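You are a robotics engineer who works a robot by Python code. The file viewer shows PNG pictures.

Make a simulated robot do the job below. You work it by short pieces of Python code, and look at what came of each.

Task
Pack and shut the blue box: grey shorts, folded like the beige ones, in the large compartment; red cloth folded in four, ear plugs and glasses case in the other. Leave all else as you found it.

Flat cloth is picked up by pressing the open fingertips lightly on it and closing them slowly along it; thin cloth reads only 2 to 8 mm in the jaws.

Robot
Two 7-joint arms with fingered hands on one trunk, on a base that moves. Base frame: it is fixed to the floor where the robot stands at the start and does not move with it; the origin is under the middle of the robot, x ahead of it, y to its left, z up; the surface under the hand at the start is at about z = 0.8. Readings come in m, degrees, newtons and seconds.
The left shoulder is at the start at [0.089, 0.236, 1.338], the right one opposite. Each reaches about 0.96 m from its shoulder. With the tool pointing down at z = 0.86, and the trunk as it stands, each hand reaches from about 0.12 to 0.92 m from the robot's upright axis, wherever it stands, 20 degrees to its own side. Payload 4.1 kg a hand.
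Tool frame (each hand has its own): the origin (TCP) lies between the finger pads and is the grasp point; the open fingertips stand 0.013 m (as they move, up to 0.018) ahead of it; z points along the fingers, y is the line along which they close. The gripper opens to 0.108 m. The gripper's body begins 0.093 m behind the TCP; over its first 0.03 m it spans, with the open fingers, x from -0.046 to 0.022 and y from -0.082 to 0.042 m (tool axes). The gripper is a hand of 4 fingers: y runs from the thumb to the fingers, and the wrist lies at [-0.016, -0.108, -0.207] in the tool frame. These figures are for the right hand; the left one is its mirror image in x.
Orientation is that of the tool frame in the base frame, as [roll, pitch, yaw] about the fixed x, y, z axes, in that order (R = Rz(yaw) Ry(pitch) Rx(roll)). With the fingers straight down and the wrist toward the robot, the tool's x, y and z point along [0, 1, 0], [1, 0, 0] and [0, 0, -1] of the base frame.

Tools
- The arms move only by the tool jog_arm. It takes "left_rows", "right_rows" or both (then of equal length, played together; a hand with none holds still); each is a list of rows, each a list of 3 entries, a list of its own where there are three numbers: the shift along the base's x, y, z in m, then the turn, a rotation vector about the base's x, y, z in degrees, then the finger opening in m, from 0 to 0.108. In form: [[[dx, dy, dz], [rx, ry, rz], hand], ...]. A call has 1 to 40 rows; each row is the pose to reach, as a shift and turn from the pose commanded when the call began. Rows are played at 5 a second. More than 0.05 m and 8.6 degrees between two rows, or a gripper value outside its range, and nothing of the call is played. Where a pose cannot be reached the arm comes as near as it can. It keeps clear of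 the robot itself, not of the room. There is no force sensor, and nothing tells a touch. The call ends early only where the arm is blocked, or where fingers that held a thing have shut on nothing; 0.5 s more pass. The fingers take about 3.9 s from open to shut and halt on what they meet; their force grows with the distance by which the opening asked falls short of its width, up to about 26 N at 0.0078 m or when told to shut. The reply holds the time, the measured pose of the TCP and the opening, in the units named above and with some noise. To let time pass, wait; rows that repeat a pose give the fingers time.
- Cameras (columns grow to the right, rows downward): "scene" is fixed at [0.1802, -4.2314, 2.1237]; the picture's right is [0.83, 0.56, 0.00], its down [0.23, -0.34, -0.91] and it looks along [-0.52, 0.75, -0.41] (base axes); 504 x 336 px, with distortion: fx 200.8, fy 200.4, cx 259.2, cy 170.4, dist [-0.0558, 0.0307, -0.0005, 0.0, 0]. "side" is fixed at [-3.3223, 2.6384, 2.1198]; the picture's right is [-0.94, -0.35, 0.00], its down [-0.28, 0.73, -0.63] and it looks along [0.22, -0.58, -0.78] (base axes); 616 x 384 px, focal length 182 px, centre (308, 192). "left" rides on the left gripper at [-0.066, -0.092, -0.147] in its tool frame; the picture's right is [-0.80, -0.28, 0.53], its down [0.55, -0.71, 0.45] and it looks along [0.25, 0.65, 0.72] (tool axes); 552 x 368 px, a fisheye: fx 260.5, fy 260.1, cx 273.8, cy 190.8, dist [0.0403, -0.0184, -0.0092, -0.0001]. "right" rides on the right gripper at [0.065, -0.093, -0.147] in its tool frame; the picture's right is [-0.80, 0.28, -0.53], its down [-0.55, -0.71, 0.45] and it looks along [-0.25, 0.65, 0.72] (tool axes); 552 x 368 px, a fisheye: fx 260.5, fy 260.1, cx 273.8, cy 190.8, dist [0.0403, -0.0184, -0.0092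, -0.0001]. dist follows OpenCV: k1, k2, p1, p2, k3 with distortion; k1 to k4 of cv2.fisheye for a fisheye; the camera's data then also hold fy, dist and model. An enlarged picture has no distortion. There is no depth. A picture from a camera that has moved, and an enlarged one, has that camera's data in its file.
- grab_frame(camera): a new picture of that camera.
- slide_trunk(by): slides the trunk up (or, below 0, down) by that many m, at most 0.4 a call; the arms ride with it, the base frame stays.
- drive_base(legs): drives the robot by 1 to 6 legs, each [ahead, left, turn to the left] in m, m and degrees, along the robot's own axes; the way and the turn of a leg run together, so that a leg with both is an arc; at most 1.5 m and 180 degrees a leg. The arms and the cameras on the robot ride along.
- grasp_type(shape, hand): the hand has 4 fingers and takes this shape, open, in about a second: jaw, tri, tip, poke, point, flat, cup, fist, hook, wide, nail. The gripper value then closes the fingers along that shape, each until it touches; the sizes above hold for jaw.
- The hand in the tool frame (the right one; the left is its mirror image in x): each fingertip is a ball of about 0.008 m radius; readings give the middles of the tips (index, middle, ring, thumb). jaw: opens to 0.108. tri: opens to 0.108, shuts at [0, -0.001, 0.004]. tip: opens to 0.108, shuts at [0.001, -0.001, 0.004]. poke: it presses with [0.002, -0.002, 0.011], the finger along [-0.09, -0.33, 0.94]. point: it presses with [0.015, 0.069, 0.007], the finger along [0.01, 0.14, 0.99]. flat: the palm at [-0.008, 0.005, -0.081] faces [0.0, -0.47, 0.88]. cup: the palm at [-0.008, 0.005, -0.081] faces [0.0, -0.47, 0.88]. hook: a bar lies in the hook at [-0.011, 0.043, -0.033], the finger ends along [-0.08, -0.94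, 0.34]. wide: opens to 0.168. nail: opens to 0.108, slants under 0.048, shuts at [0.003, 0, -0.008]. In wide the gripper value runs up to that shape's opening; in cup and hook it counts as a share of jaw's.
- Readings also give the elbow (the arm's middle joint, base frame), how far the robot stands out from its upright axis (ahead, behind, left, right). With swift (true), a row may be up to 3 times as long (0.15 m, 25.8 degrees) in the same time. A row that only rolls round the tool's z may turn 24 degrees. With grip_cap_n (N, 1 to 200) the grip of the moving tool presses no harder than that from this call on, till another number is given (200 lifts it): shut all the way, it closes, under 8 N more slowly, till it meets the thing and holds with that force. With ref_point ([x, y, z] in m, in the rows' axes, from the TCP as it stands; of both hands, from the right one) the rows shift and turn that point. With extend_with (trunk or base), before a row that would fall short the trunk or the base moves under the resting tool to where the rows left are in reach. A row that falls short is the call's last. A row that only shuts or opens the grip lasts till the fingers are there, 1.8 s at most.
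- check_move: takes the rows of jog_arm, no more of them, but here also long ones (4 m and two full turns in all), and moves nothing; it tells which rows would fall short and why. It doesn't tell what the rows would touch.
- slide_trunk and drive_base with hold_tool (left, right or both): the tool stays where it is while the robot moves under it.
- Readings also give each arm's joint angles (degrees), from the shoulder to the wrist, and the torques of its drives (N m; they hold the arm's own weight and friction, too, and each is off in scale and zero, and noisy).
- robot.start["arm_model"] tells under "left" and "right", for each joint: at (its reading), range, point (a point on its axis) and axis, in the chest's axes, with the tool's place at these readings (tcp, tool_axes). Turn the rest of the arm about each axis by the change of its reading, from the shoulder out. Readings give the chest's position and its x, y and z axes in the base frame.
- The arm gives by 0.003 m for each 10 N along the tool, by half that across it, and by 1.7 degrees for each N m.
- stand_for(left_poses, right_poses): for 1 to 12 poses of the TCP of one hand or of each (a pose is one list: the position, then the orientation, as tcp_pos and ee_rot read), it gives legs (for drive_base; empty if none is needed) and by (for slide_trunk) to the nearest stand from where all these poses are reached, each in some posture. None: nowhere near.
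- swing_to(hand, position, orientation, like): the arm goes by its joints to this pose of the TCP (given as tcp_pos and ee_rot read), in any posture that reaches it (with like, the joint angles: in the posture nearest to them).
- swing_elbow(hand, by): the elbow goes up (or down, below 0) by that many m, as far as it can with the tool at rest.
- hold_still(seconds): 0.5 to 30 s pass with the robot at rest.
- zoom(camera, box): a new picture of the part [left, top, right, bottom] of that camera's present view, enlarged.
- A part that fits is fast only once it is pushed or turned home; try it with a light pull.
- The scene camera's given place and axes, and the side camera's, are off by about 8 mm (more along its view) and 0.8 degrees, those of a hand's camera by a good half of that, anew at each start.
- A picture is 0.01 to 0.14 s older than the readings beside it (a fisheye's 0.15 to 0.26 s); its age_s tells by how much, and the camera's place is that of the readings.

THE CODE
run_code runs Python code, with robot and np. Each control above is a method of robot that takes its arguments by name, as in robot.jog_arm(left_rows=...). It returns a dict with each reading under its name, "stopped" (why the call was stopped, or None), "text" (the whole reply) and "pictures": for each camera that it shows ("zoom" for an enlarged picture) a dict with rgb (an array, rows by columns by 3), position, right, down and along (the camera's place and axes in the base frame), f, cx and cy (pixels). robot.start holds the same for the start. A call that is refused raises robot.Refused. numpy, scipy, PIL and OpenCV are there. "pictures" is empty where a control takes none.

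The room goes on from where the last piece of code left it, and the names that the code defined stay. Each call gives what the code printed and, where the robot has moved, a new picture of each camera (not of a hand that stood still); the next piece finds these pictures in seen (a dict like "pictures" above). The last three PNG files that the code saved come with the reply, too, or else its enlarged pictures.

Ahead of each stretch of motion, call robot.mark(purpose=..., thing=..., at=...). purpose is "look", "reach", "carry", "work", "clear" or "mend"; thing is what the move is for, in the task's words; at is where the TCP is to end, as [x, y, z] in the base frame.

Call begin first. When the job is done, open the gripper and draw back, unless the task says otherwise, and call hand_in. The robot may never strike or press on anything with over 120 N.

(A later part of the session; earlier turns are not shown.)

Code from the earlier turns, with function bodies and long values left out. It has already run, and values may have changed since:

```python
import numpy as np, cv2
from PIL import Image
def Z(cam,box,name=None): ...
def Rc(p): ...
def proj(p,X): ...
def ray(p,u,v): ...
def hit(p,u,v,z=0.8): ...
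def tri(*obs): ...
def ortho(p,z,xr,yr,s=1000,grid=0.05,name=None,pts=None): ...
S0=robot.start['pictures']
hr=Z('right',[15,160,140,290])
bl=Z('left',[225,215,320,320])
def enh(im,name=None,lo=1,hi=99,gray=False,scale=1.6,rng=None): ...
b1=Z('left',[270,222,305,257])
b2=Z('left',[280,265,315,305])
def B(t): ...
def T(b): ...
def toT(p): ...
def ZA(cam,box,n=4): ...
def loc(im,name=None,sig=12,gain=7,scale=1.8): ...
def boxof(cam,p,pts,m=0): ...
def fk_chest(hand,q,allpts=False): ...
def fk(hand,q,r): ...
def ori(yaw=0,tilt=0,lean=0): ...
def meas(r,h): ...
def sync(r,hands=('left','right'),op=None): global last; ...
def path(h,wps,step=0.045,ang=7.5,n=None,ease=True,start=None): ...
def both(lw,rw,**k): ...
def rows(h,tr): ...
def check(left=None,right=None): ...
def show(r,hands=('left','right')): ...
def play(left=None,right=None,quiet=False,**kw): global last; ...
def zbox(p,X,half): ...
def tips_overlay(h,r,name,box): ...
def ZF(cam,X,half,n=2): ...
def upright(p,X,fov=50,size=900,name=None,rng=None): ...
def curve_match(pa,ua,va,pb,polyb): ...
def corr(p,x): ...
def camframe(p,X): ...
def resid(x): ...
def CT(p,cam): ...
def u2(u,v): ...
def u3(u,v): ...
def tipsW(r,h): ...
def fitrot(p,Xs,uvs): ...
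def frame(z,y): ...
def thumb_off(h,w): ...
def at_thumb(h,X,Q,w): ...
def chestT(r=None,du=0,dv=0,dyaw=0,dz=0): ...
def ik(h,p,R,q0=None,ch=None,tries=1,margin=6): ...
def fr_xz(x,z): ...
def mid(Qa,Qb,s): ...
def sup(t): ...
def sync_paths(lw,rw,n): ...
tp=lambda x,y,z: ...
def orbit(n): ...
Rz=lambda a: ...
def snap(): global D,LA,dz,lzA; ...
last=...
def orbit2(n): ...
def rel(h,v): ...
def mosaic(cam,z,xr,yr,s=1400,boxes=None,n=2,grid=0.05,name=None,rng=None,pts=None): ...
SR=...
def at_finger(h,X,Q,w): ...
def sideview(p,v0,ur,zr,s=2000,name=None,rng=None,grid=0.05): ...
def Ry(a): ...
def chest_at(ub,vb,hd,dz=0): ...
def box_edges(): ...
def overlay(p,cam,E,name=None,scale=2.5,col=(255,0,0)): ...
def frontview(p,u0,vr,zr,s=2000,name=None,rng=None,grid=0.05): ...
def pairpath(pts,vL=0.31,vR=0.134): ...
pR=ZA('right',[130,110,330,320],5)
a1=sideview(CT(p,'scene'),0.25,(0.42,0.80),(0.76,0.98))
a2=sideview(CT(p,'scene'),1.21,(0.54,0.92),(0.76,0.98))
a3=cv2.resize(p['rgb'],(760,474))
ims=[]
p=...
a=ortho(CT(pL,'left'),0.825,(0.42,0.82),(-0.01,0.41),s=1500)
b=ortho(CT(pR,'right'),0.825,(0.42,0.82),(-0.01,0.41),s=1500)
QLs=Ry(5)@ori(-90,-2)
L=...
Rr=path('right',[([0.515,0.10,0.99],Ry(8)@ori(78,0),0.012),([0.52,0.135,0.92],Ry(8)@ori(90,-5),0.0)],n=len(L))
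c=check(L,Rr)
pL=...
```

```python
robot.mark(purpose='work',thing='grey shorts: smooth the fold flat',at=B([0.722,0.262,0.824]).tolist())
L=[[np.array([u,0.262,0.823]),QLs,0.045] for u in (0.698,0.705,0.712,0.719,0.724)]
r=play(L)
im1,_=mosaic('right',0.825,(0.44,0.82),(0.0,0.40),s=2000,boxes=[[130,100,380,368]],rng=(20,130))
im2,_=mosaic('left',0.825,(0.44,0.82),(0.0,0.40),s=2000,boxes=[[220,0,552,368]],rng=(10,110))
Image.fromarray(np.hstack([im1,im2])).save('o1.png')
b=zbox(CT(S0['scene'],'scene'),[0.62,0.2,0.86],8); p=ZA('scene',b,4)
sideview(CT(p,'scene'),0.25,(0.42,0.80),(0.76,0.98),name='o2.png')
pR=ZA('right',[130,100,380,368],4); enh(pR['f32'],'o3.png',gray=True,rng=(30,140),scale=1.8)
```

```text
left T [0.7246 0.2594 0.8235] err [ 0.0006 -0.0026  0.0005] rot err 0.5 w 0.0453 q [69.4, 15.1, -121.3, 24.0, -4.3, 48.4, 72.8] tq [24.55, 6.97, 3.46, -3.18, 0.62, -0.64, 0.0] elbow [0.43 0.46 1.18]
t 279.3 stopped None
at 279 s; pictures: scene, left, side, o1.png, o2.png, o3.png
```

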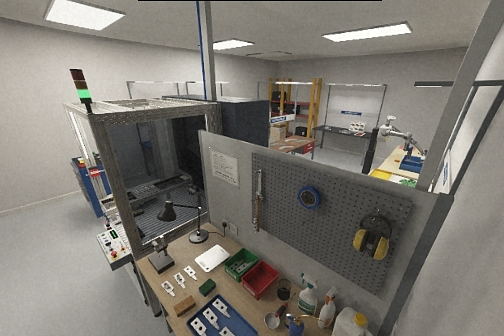

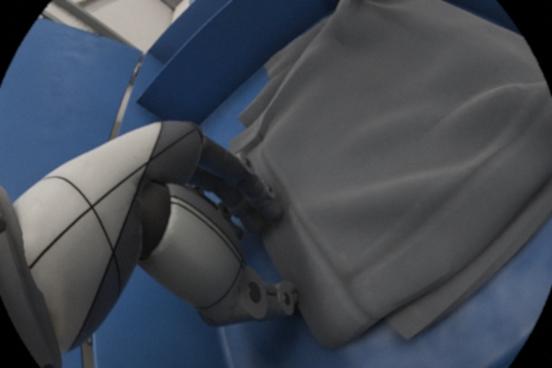

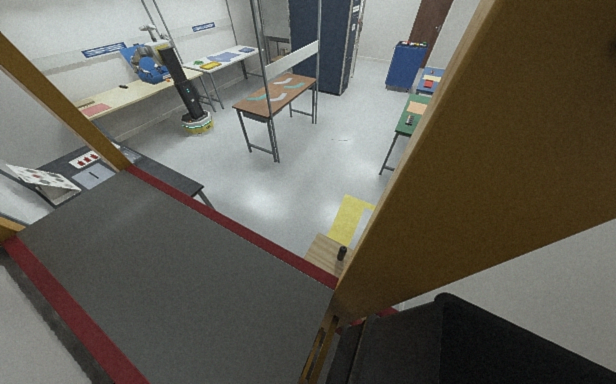

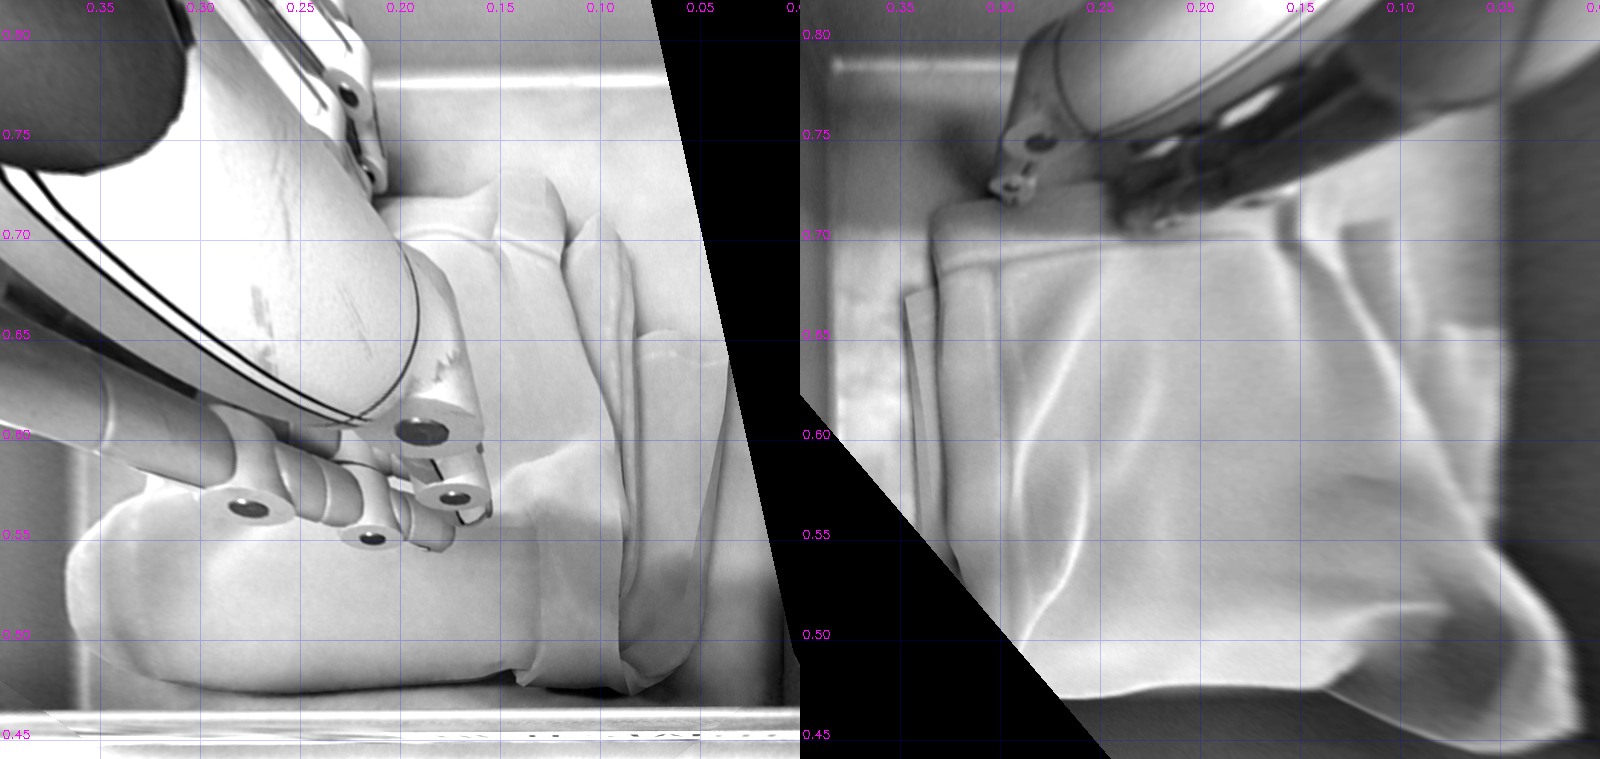

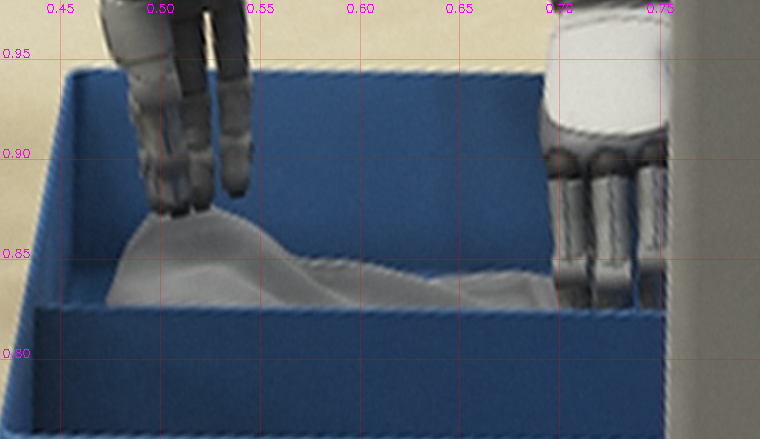

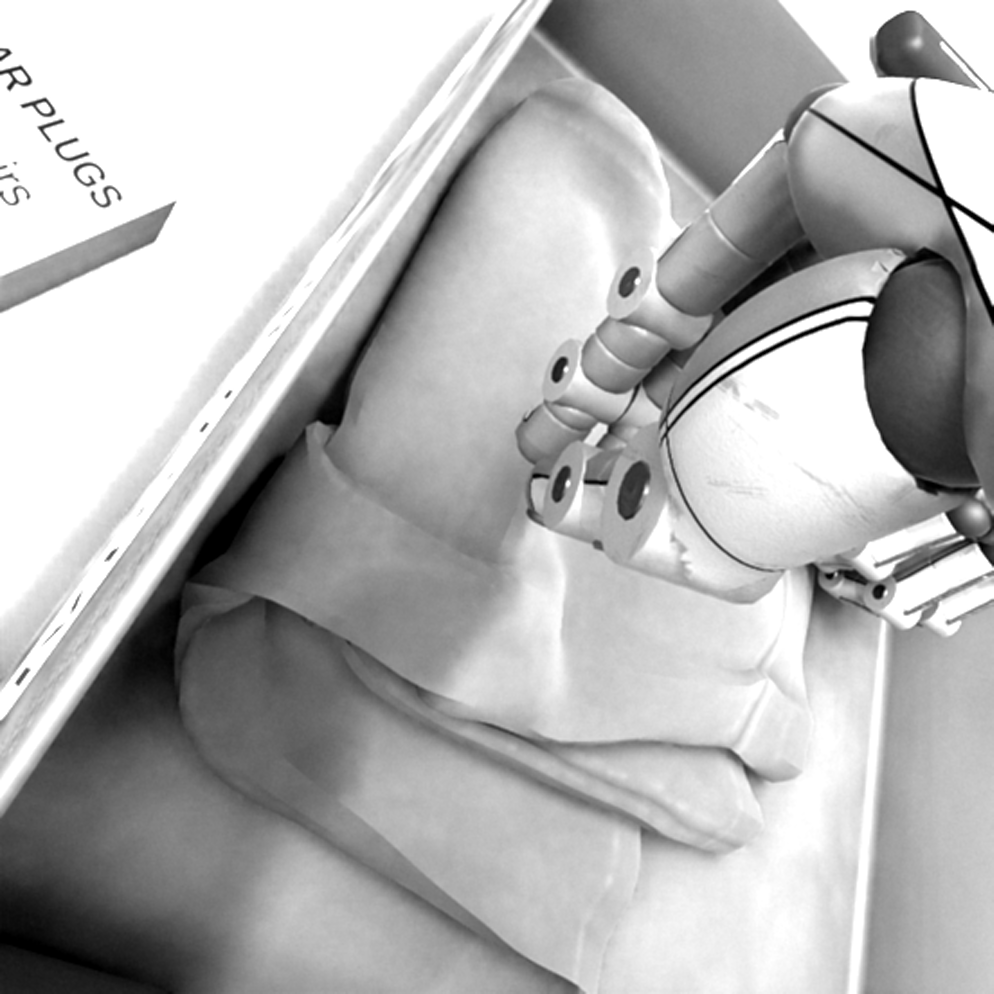

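```python
robot.mark(purpose='work',thing='grey shorts: smooth the fold flat',at=B([0.515,0.075,0.834]).tolist())
QLp=Ry(6)@ori(-90,-3); QRp=Ry(6)@ori(90,-8)
L=path('left',[([0.72,0.263,0.85],QLs,0.045),([0.63,0.28,0.895],QLs,0.04),([0.525,0.295,0.885],QLp,0.03),([0.51,0.297,0.85],QLp,0.03),([0.508,0.297,0.829],QLp,0.03)],n=11)
Rr=path('right',[([0.513,0.116,0.875],QRp,0),([0.512,0.112,0.845],QRp,0),([0.512,0.106,0.832],QRp,0),([0.512,0.088,0.829],QRp,0),([0.512,0.07,0.827],QRp,0)],n=11,step=0.02)
c=check(L,Rr)
if 'every row' in c['text']:
    r=play(L,Rr)
    pR=ZA('right',[130,100,420,368],4); enh(pR['f32'],'o1.png',gray=True,rng=(20,130),scale=1.8)
    pL=ZA('left',[130,100,420,368],4); enh(pL['f32'],'o2.png',gray=True,rng=(10,110),scale=1.8)
```

```text
CHECK every row is in reach
left fingertips at the last pose, as now bent (base frame): [[0.528, 0.205, 0.822], [0.546, 0.202, 0.825], [0.563, 0.199, 0.83], [0.546, 0.264, 0.828]]
right fingertips at the last pose, as now bent (base frame): [[0.508, 0.011, 0.822], [0.527, 0.008, 0.824], [0.544, 0.009, 0.829], [0.515, 0.001, 0.825]]
left T [0.5072 0.296  0.8307] err [-0.0008 -0.001   0.0017] rot err 0.3 w 0.0311 q [76.2, 42.2, -124.6, 94.3, -25.7, 3.2, 86.1] tq [19.4, 7.53, 6.79, 1.95, 0.11, -0.01, -0.1] elbow [0.42 0.62 1.28]
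right T [0.511  0.0713 0.8281] err [-0.001   0.0013  0.0011] rot err 0.4 w 0.0 q [77.7, 48.9, -128.9, 105.5, 21.4, -5.9, 36.5] tq [21.52, 11.83, 4.83, 1.1, -0.3, 0.0, -0.02] elbow [ 0.41 -0.21  1.31]
t 282.0 stopped None
at 283 s; pictures: scene, right, left, side, o1.png, o2.png
```

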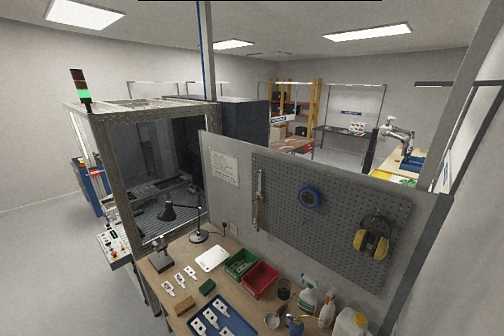

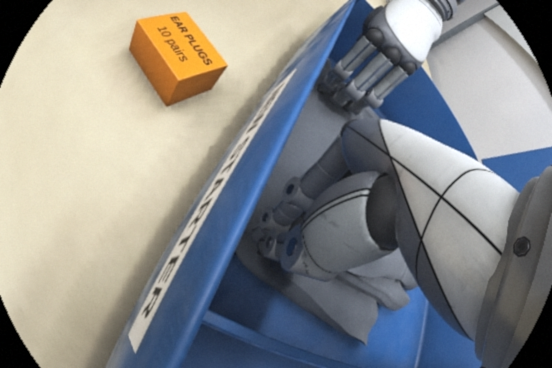

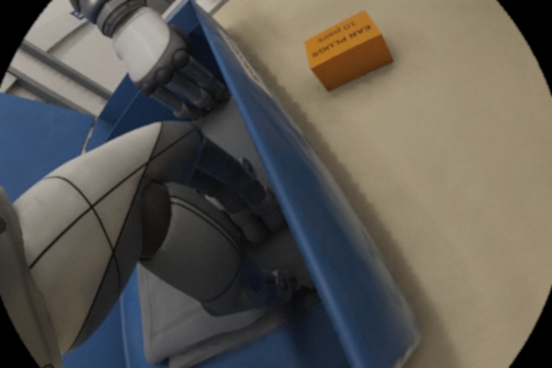

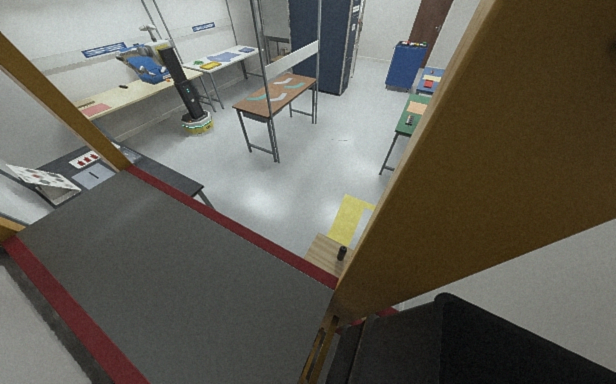

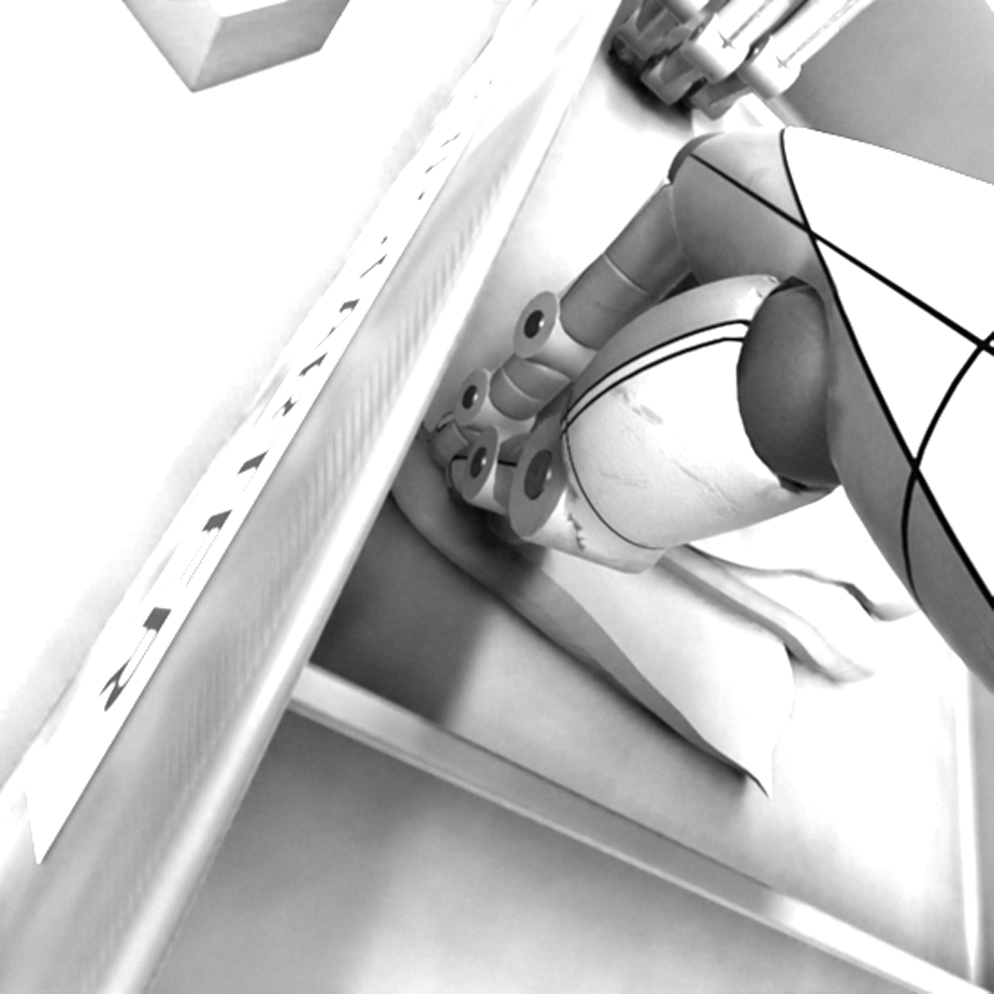

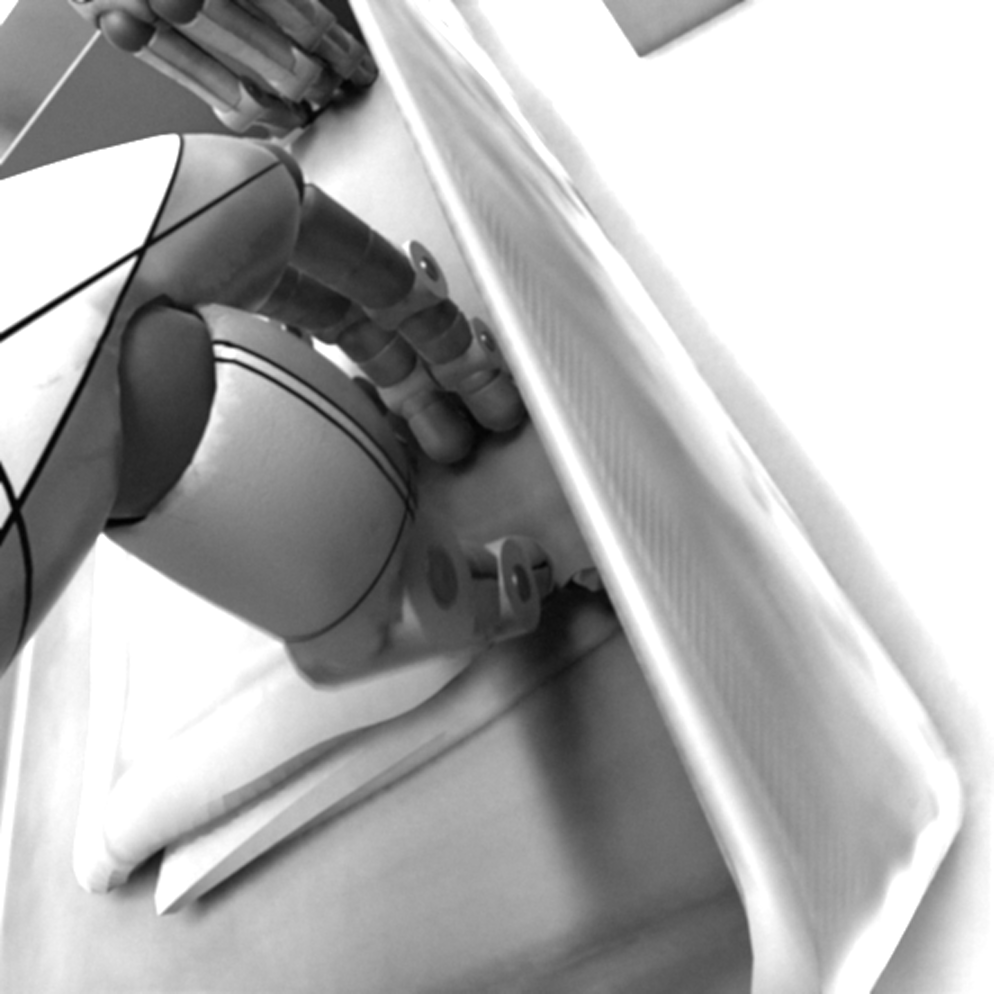

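```python
robot.mark(purpose='clear',thing='grey shorts',at=B([0.51,0.36,1.03]).tolist())
L=path('left',[([0.512,0.298,0.87],QLp,0.03),([0.52,0.31,0.95],Ry(6)@ori(-78,0),0.035),([0.50,0.37,1.03],ori(-52,10),0.04)],n=7)
Rr=path('right',[([0.516,0.074,0.865],QRp,0),([0.56,0.085,0.92],Ry(8)@ori(86,-8),0),([0.63,0.095,0.95],Ry(10)@ori(78,-8),0)],n=7)
c=check(L,Rr)
if 'every row' in c['text']:
    r=play(L,Rr)
    im1,_=mosaic('right',0.822,(0.44,0.82),(0.0,0.40),s=2000,boxes=[[60,80,380,368]],rng=(20,150))
    im2,_=mosaic('left',0.822,(0.44,0.82),(0.0,0.40),s=2000,boxes=[[220,100,440,340]],rng=(10,120))
    Image.fromarray(np.hstack([im1,im2])).save('o1.png')
    b=zbox(CT(S0['scene'],'scene'),[0.62,0.2,0.86],8); p=ZA('scene',b,4)
    sideview(CT(p,'scene'),0.25,(0.42,0.80),(0.76,0.98),name='o2.png')
    pR=ZA('right',[60,80,380,368],4); enh(pR['f32'],'o3.png',gray=True,rng=(30,150),scale=1.8)
```

```text
CHECK every row is in reach
left fingertips at the last pose, as now bent (base frame): [[0.545, 0.282, 1.03], [0.561, 0.292, 1.03], [0.576, 0.301, 1.034], [0.53, 0.326, 1.022]]
right fingertips at the last pose, as now bent (base frame): [[0.63, 0.024, 0.943], [0.643, 0.007, 0.953], [0.662, 0.009, 0.955], [0.635, 0.017, 0.948]]
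left T [0.4985 0.3705 1.0303] err [-0.0015  0.0005  0.0003] rot err 0.2 w 0.0403 q [89.3, 72.4, -126.5, 126.7, -19.9, -16.3, 106.1] tq [17.09, 4.97, 7.16, 2.34, -0.06, -0.31, -0.05] elbow [0.32 0.75 1.41]
right T [0.6296 0.095  0.9504] err [-0.0004  0.      0.0004] rot err 0.1 w 0.0 q [95.8, 46.9, -133.1, 102.1, 34.9, -2.1, 44.9] tq [25.84, 9.72, 6.84, -1.53, -0.51, 0.59, 0.02] elbow [ 0.43 -0.17  1.41]
t 285.5 stopped None
at 285 s; pictures: scene, right, left, side, o1.png, o2.png, o3.png
```

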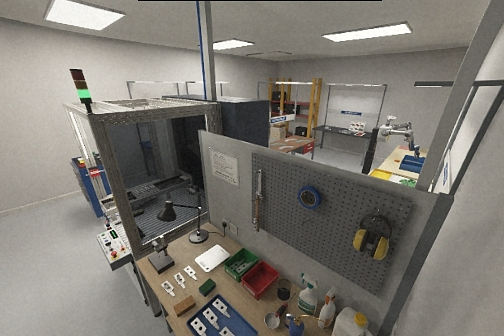

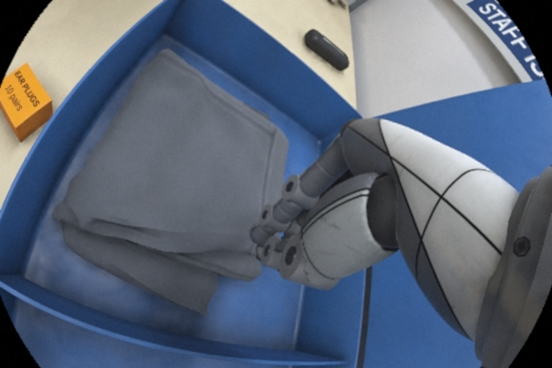

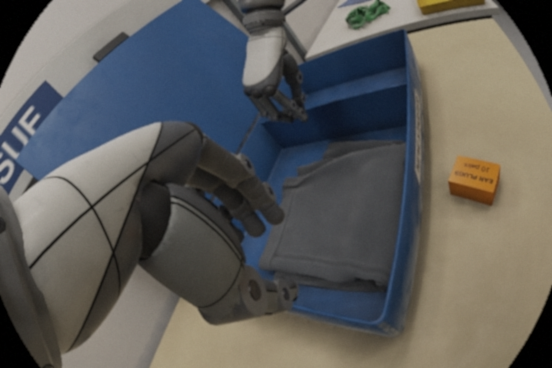

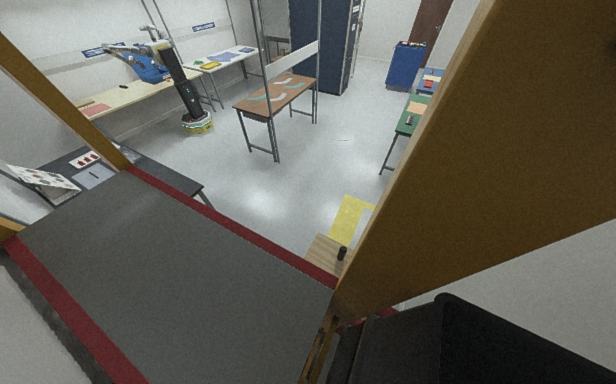

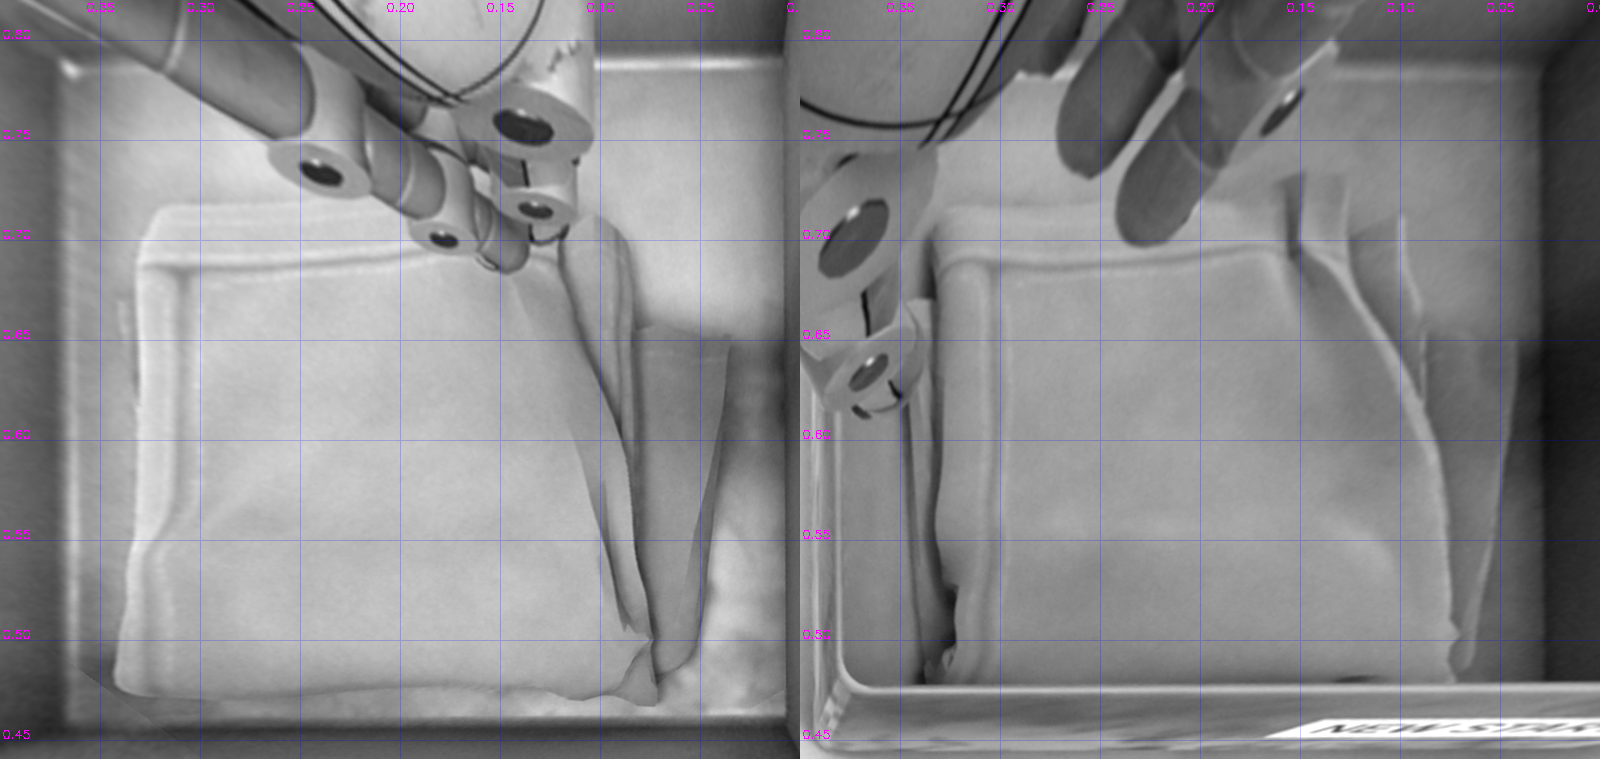

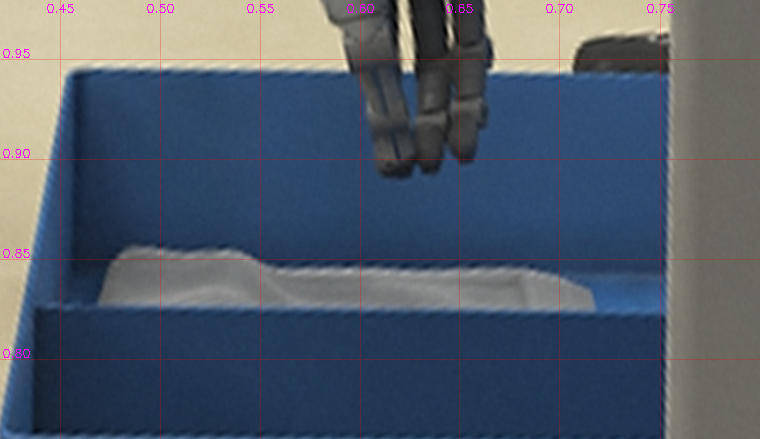

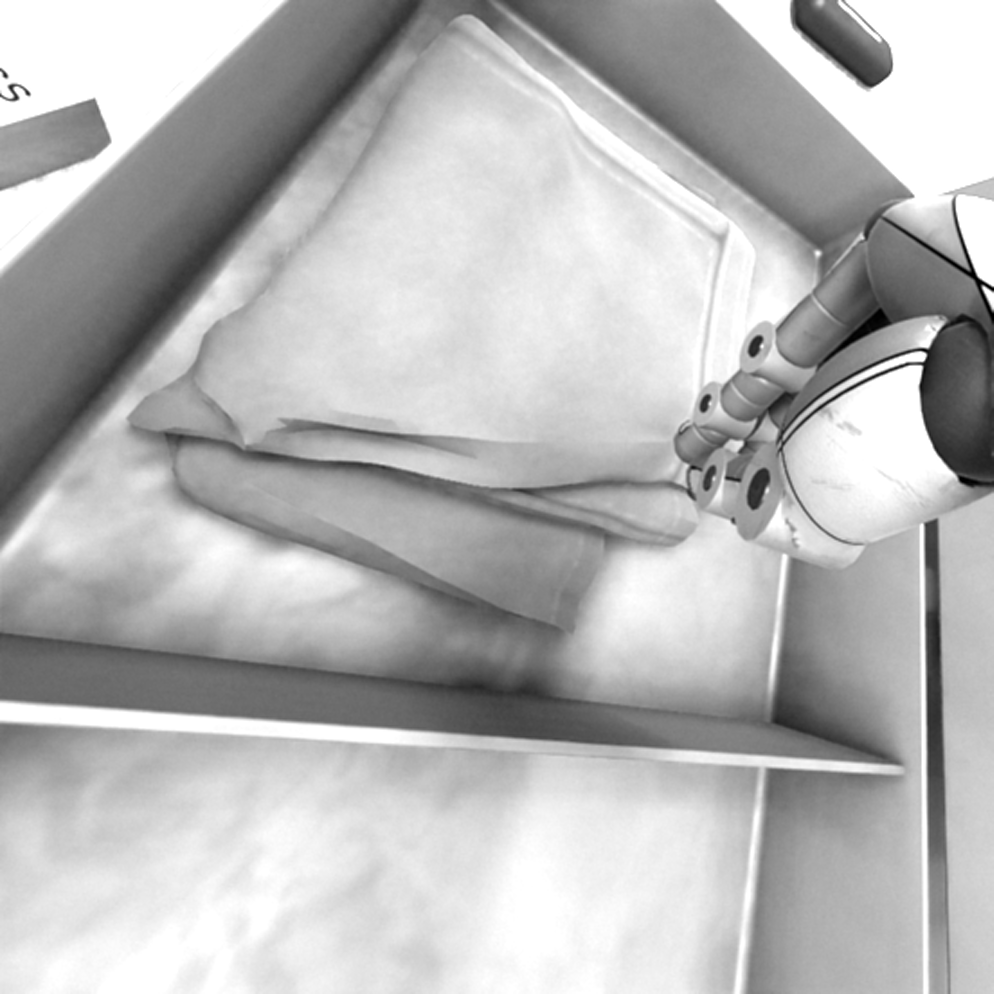

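```python
robot.mark(purpose='work',thing='grey shorts: smooth the leg corner out',at=B([0.664,0.046,0.821]).tolist())
QRs=Ry(3)@ori(88,-14)
wp=[at_finger('right',[0.676,0.098,0.875],QRs,0),at_finger('right',[0.68,0.097,0.835],QRs,0),at_finger('right',[0.68,0.097,0.8165],QRs,0)]
Rr=path('right',wp,n=6); Rr.append(Rr[-1])
for s in (0.15,0.4,0.65,0.85,1.0):
    Rr.append(at_finger('right',[0.68-0.02*s,0.097-0.043*s,0.8162+0.001*s],QRs,0))
c=check(None,Rr)
if 'every row' in c['text']:
    r=play(None,Rr)
    print([T(t).round(4) for t in tipsW(last,'right')])
    im2,_=mosaic('left',0.822,(0.44,0.82),(0.0,0.40),s=2000,boxes=[[220,100,440,340]],rng=(10,120),name='o1.png')
    pR=ZA('right',[0,0,380,368],4); enh(pR['f32'],'o2.png',gray=True,rng=(20,150),scale=1.8)
```

```text
CHECK every row is in reach
right fingertips at the last pose, as now bent (base frame): [[0.651, -0.029, 0.817], [0.671, -0.034, 0.82], [0.687, -0.034, 0.824], [0.657, -0.038, 0.823]]
right T [0.6587 0.0485 0.823 ] err [-0.0008  0.0013  0.    ] rot err 0.2 w 0.0 q [79.9, 35.1, -133.6, 62.7, -8.1, 27.9, 78.0] tq [27.59, 12.92, 4.28, -3.32, 0.28, 0.33, -0.03] elbow [ 0.45 -0.13  1.29]
t 288.4 stopped None
[array([0.6488, 0.0538, 0.8158]), array([0.6696, 0.0393, 0.8264]), array([0.6863, 0.0475, 0.824 ]), array([0.6556, 0.0498, 0.8206])]
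at 289 s; pictures: scene, right, side, o1.png, o2.png
```

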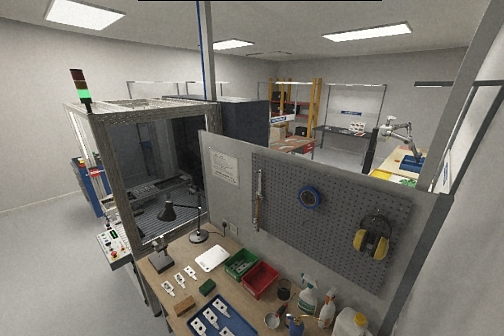

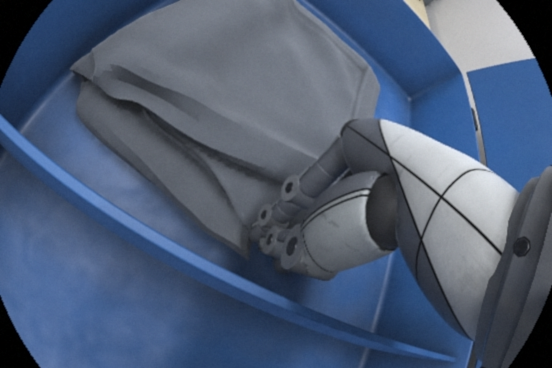

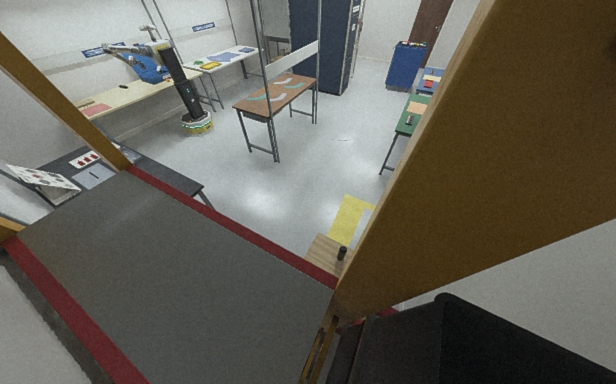

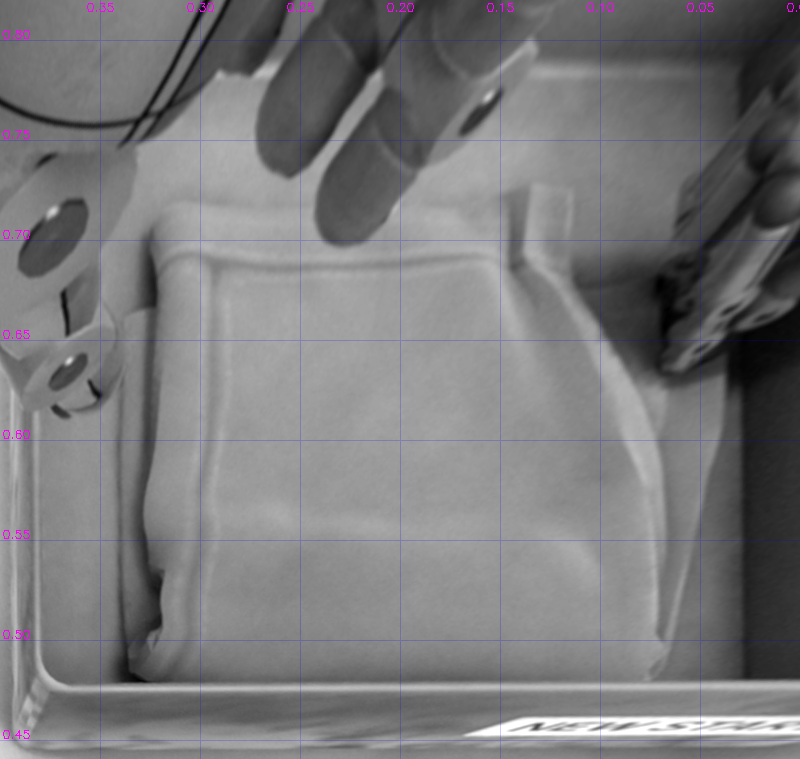

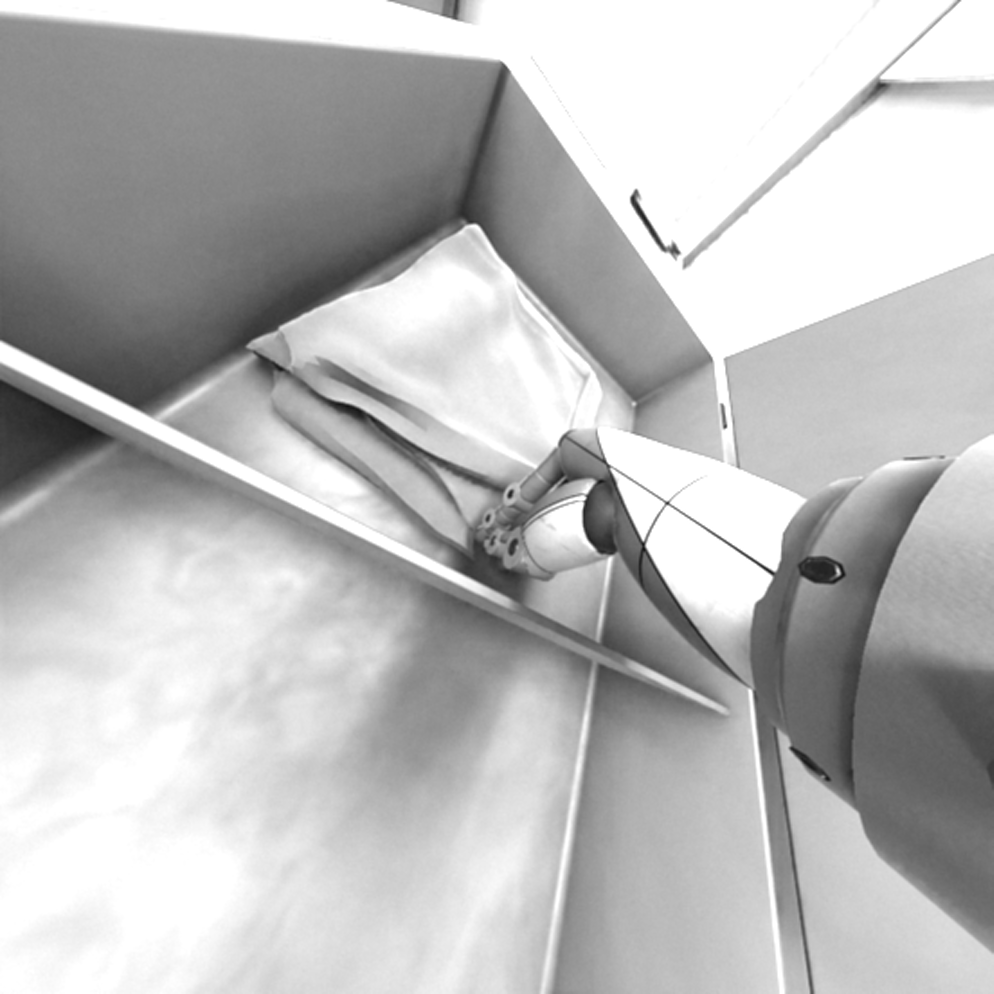

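```python
q=SR if np.linalg.norm(np.array(SR['position'])-[0.16,0.93,1.02])<0.2 else CT(SR,'right')
print(np.round(SR['position'],2))
Image.fromarray(cv2.resize(SR['rgb'],None,fx=2,fy=2,interpolation=cv2.INTER_CUBIC)).save('o1.png')
Qs=CT(SR,'right') if abs(SR['position'][1]-0.93)>0.01 else SR
print(np.round(Qs['position'],2))
ortho(Qs,0.0,(-1.2,1.2),(0.6,3.2),s=380,grid=0.2,name='o2.png')
ps=robot.grab_frame(camera='side')['pictures']['side']
b=zbox(CT(ps,'side'),[0.0,1.5,0.5],60); p=ZA('side',b,3); Image.fromarray(cv2.resize(p['rgb'],None,fx=1.8,fy=1.8)).save('o3.png')
```

```text
[0.27 0.91 1.02]
[0.16 0.94 1.02]
at 291 s; pictures: o1.png, o2.png, o3.png
```

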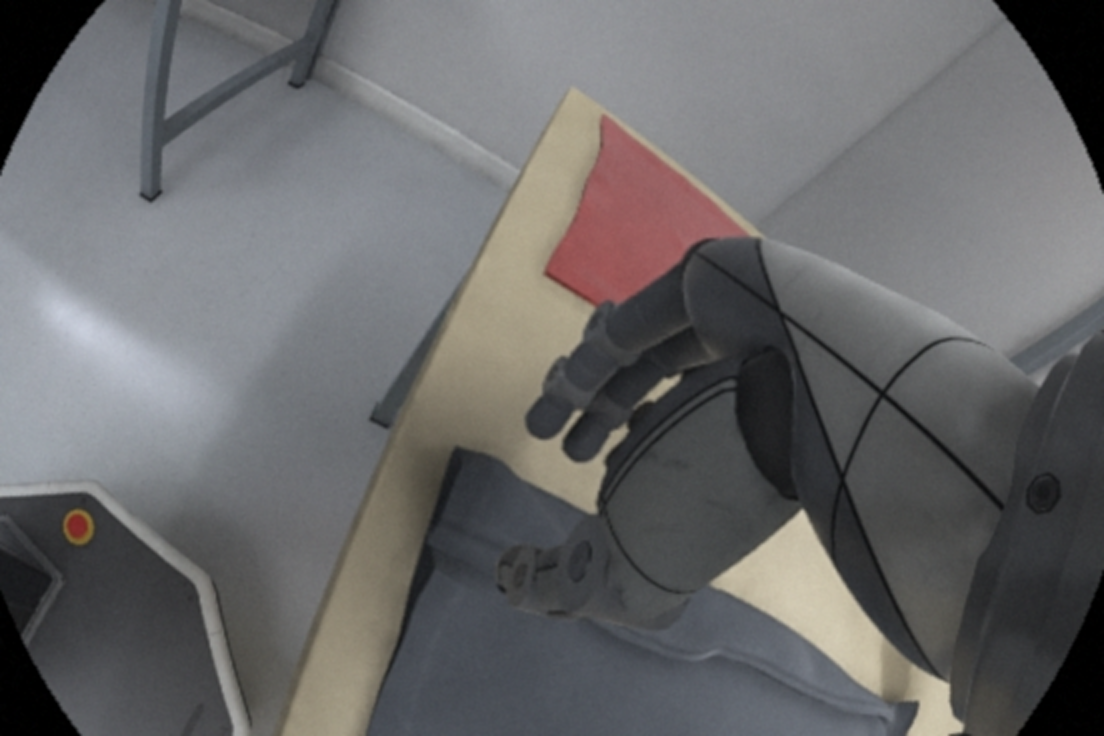

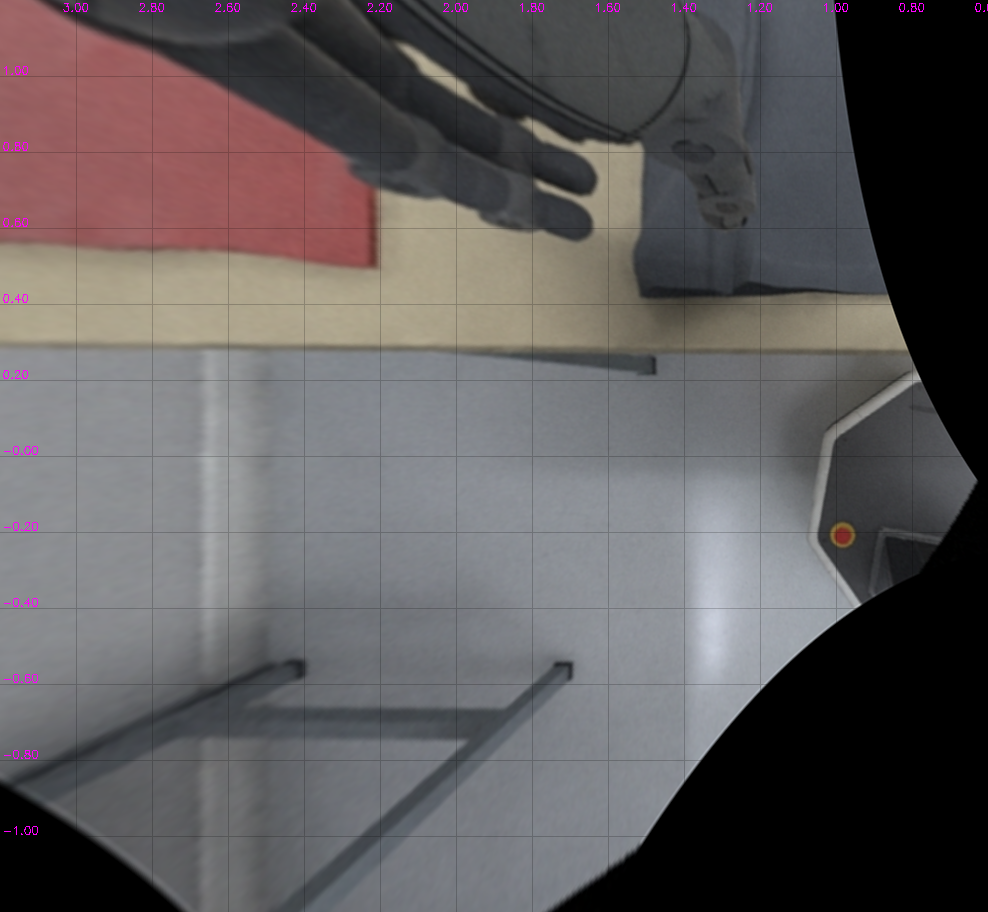

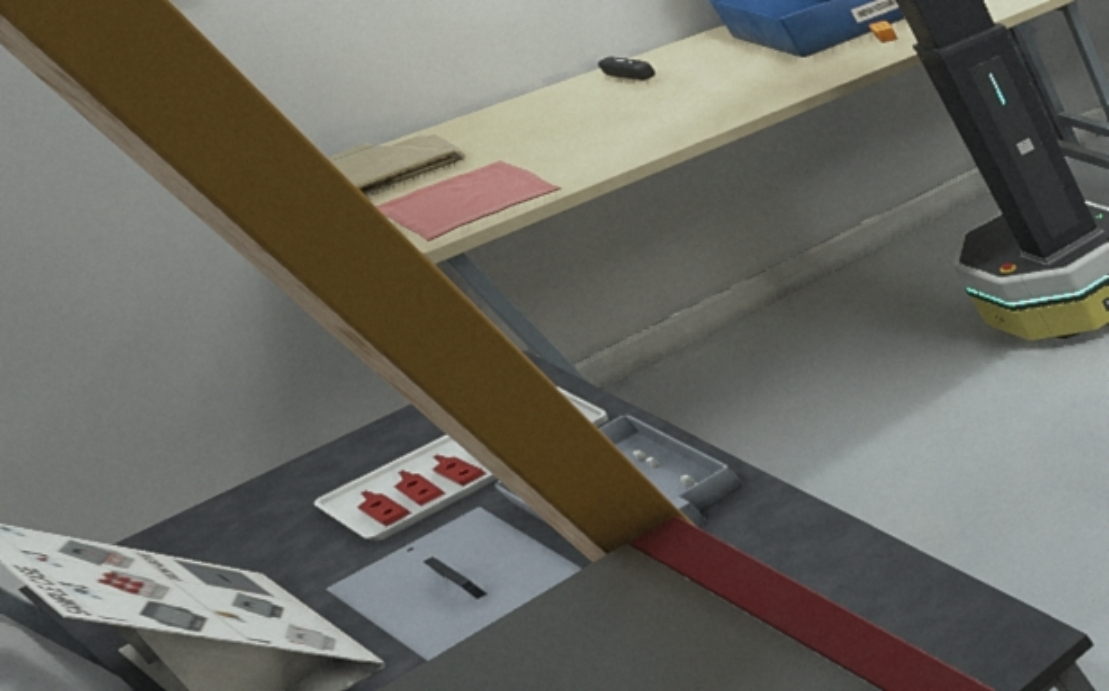

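```python
b=zbox(CT(S0['side'],'side'),[0.39,1.36,0.80],8); p=ZA('side',b,6)
a1=ortho(CT(p,'side'),0.803,(0.15,0.65),(1.12,1.60),s=1300)
a2=ortho(CT(SR,'right'),0.803,(0.15,0.65),(1.12,1.60),s=1300)
a3=ortho(CT(hr,'right'),0.803,(0.15,0.65),(1.12,1.60),s=1300)
Image.fromarray(np.hstack([a1,a2,a3])).save('o1.png')
```

```text
at 294 s; pictures: o1.png
```

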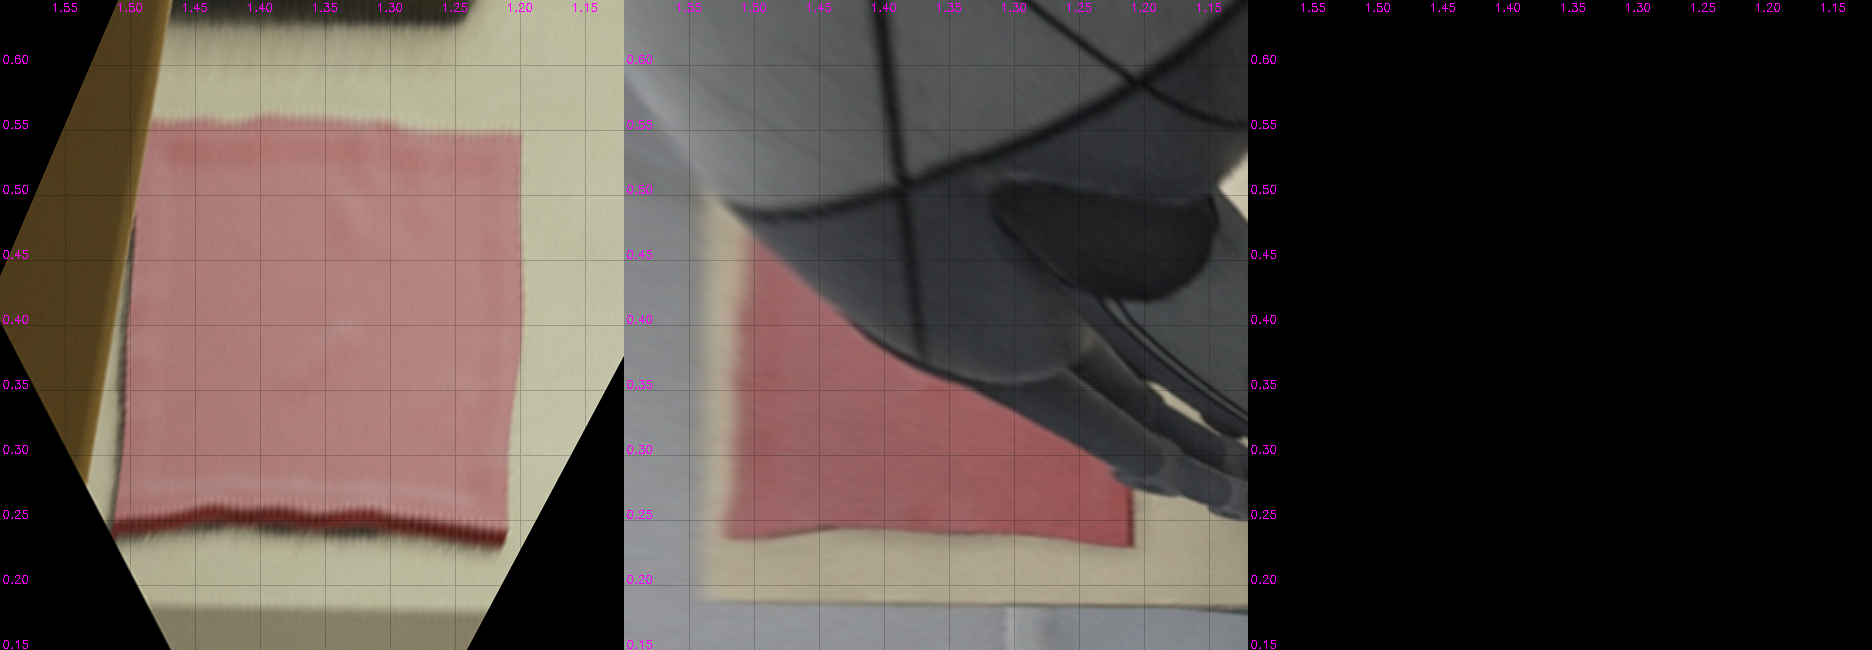

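```python
robot.mark(purpose='clear',thing='grey shorts',at=B([0.644,0.098,1.0]).tolist())
QLr=ori(-8,8); QRr=ori(8,8)
Rr=path('right',[([0.659,0.052,0.86],QRs,0.0),([0.655,0.075,0.94],Ry(5)@ori(65,-8),0.012),([0.644,0.098,1.0],QRr,0.03)],ang=8)
L=path('left',[([0.644,0.338,1.0],QLr,0.03)],n=len(Rr))
c=check(L,Rr)
if 'every row' in c['text']:
    r=play(L,Rr)
    pShorts=ZA('right',[150,120,400,368],3); enh(pShorts['f32'],'o2.png',scale=1.3)
    pShortsL=ZA('left',[150,120,400,368],3); enh(pShortsL['f32'],'o3.png',scale=1.3)
```

```text
CHECK every row is in reach
left fingertips at the last pose, as now bent (base frame): [[0.704, 0.241, 1.0], [0.709, 0.26, 1.0], [0.713, 0.276, 1.004], [0.654, 0.266, 0.993]]
right fingertips at the last pose, as now bent (base frame): [[0.657, 0.03, 0.996], [0.642, 0.007, 1.0], [0.651, -0.009, 1.0], [0.653, 0.022, 0.999]]
left T [0.6425 0.3379 1.0007] err [-0.0015 -0.0001  0.0007] rot err 0.3 w 0.0299 q [94.7, 48.8, -126.4, 115.2, 15.6, -49.5, 124.1] tq [21.26, 6.41, 7.73, 0.32, -0.84, -0.44, 0.04] elbow [0.42 0.62 1.41]
right T [0.6434 0.0976 0.9999] err [-0.0006 -0.0004 -0.0001] rot err 0.2 w 0.029 q [91.7, 50.8, -122.9, 115.9, 16.2, -51.7, 120.6] tq [24.11, 8.71, 7.27, -0.01, -1.17, -0.67, 0.06] elbow [ 0.42 -0.2   1.4 ]
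t 296.7 stopped None
at 297 s; pictures: scene, right, left, side, o2.png, o3.png
```

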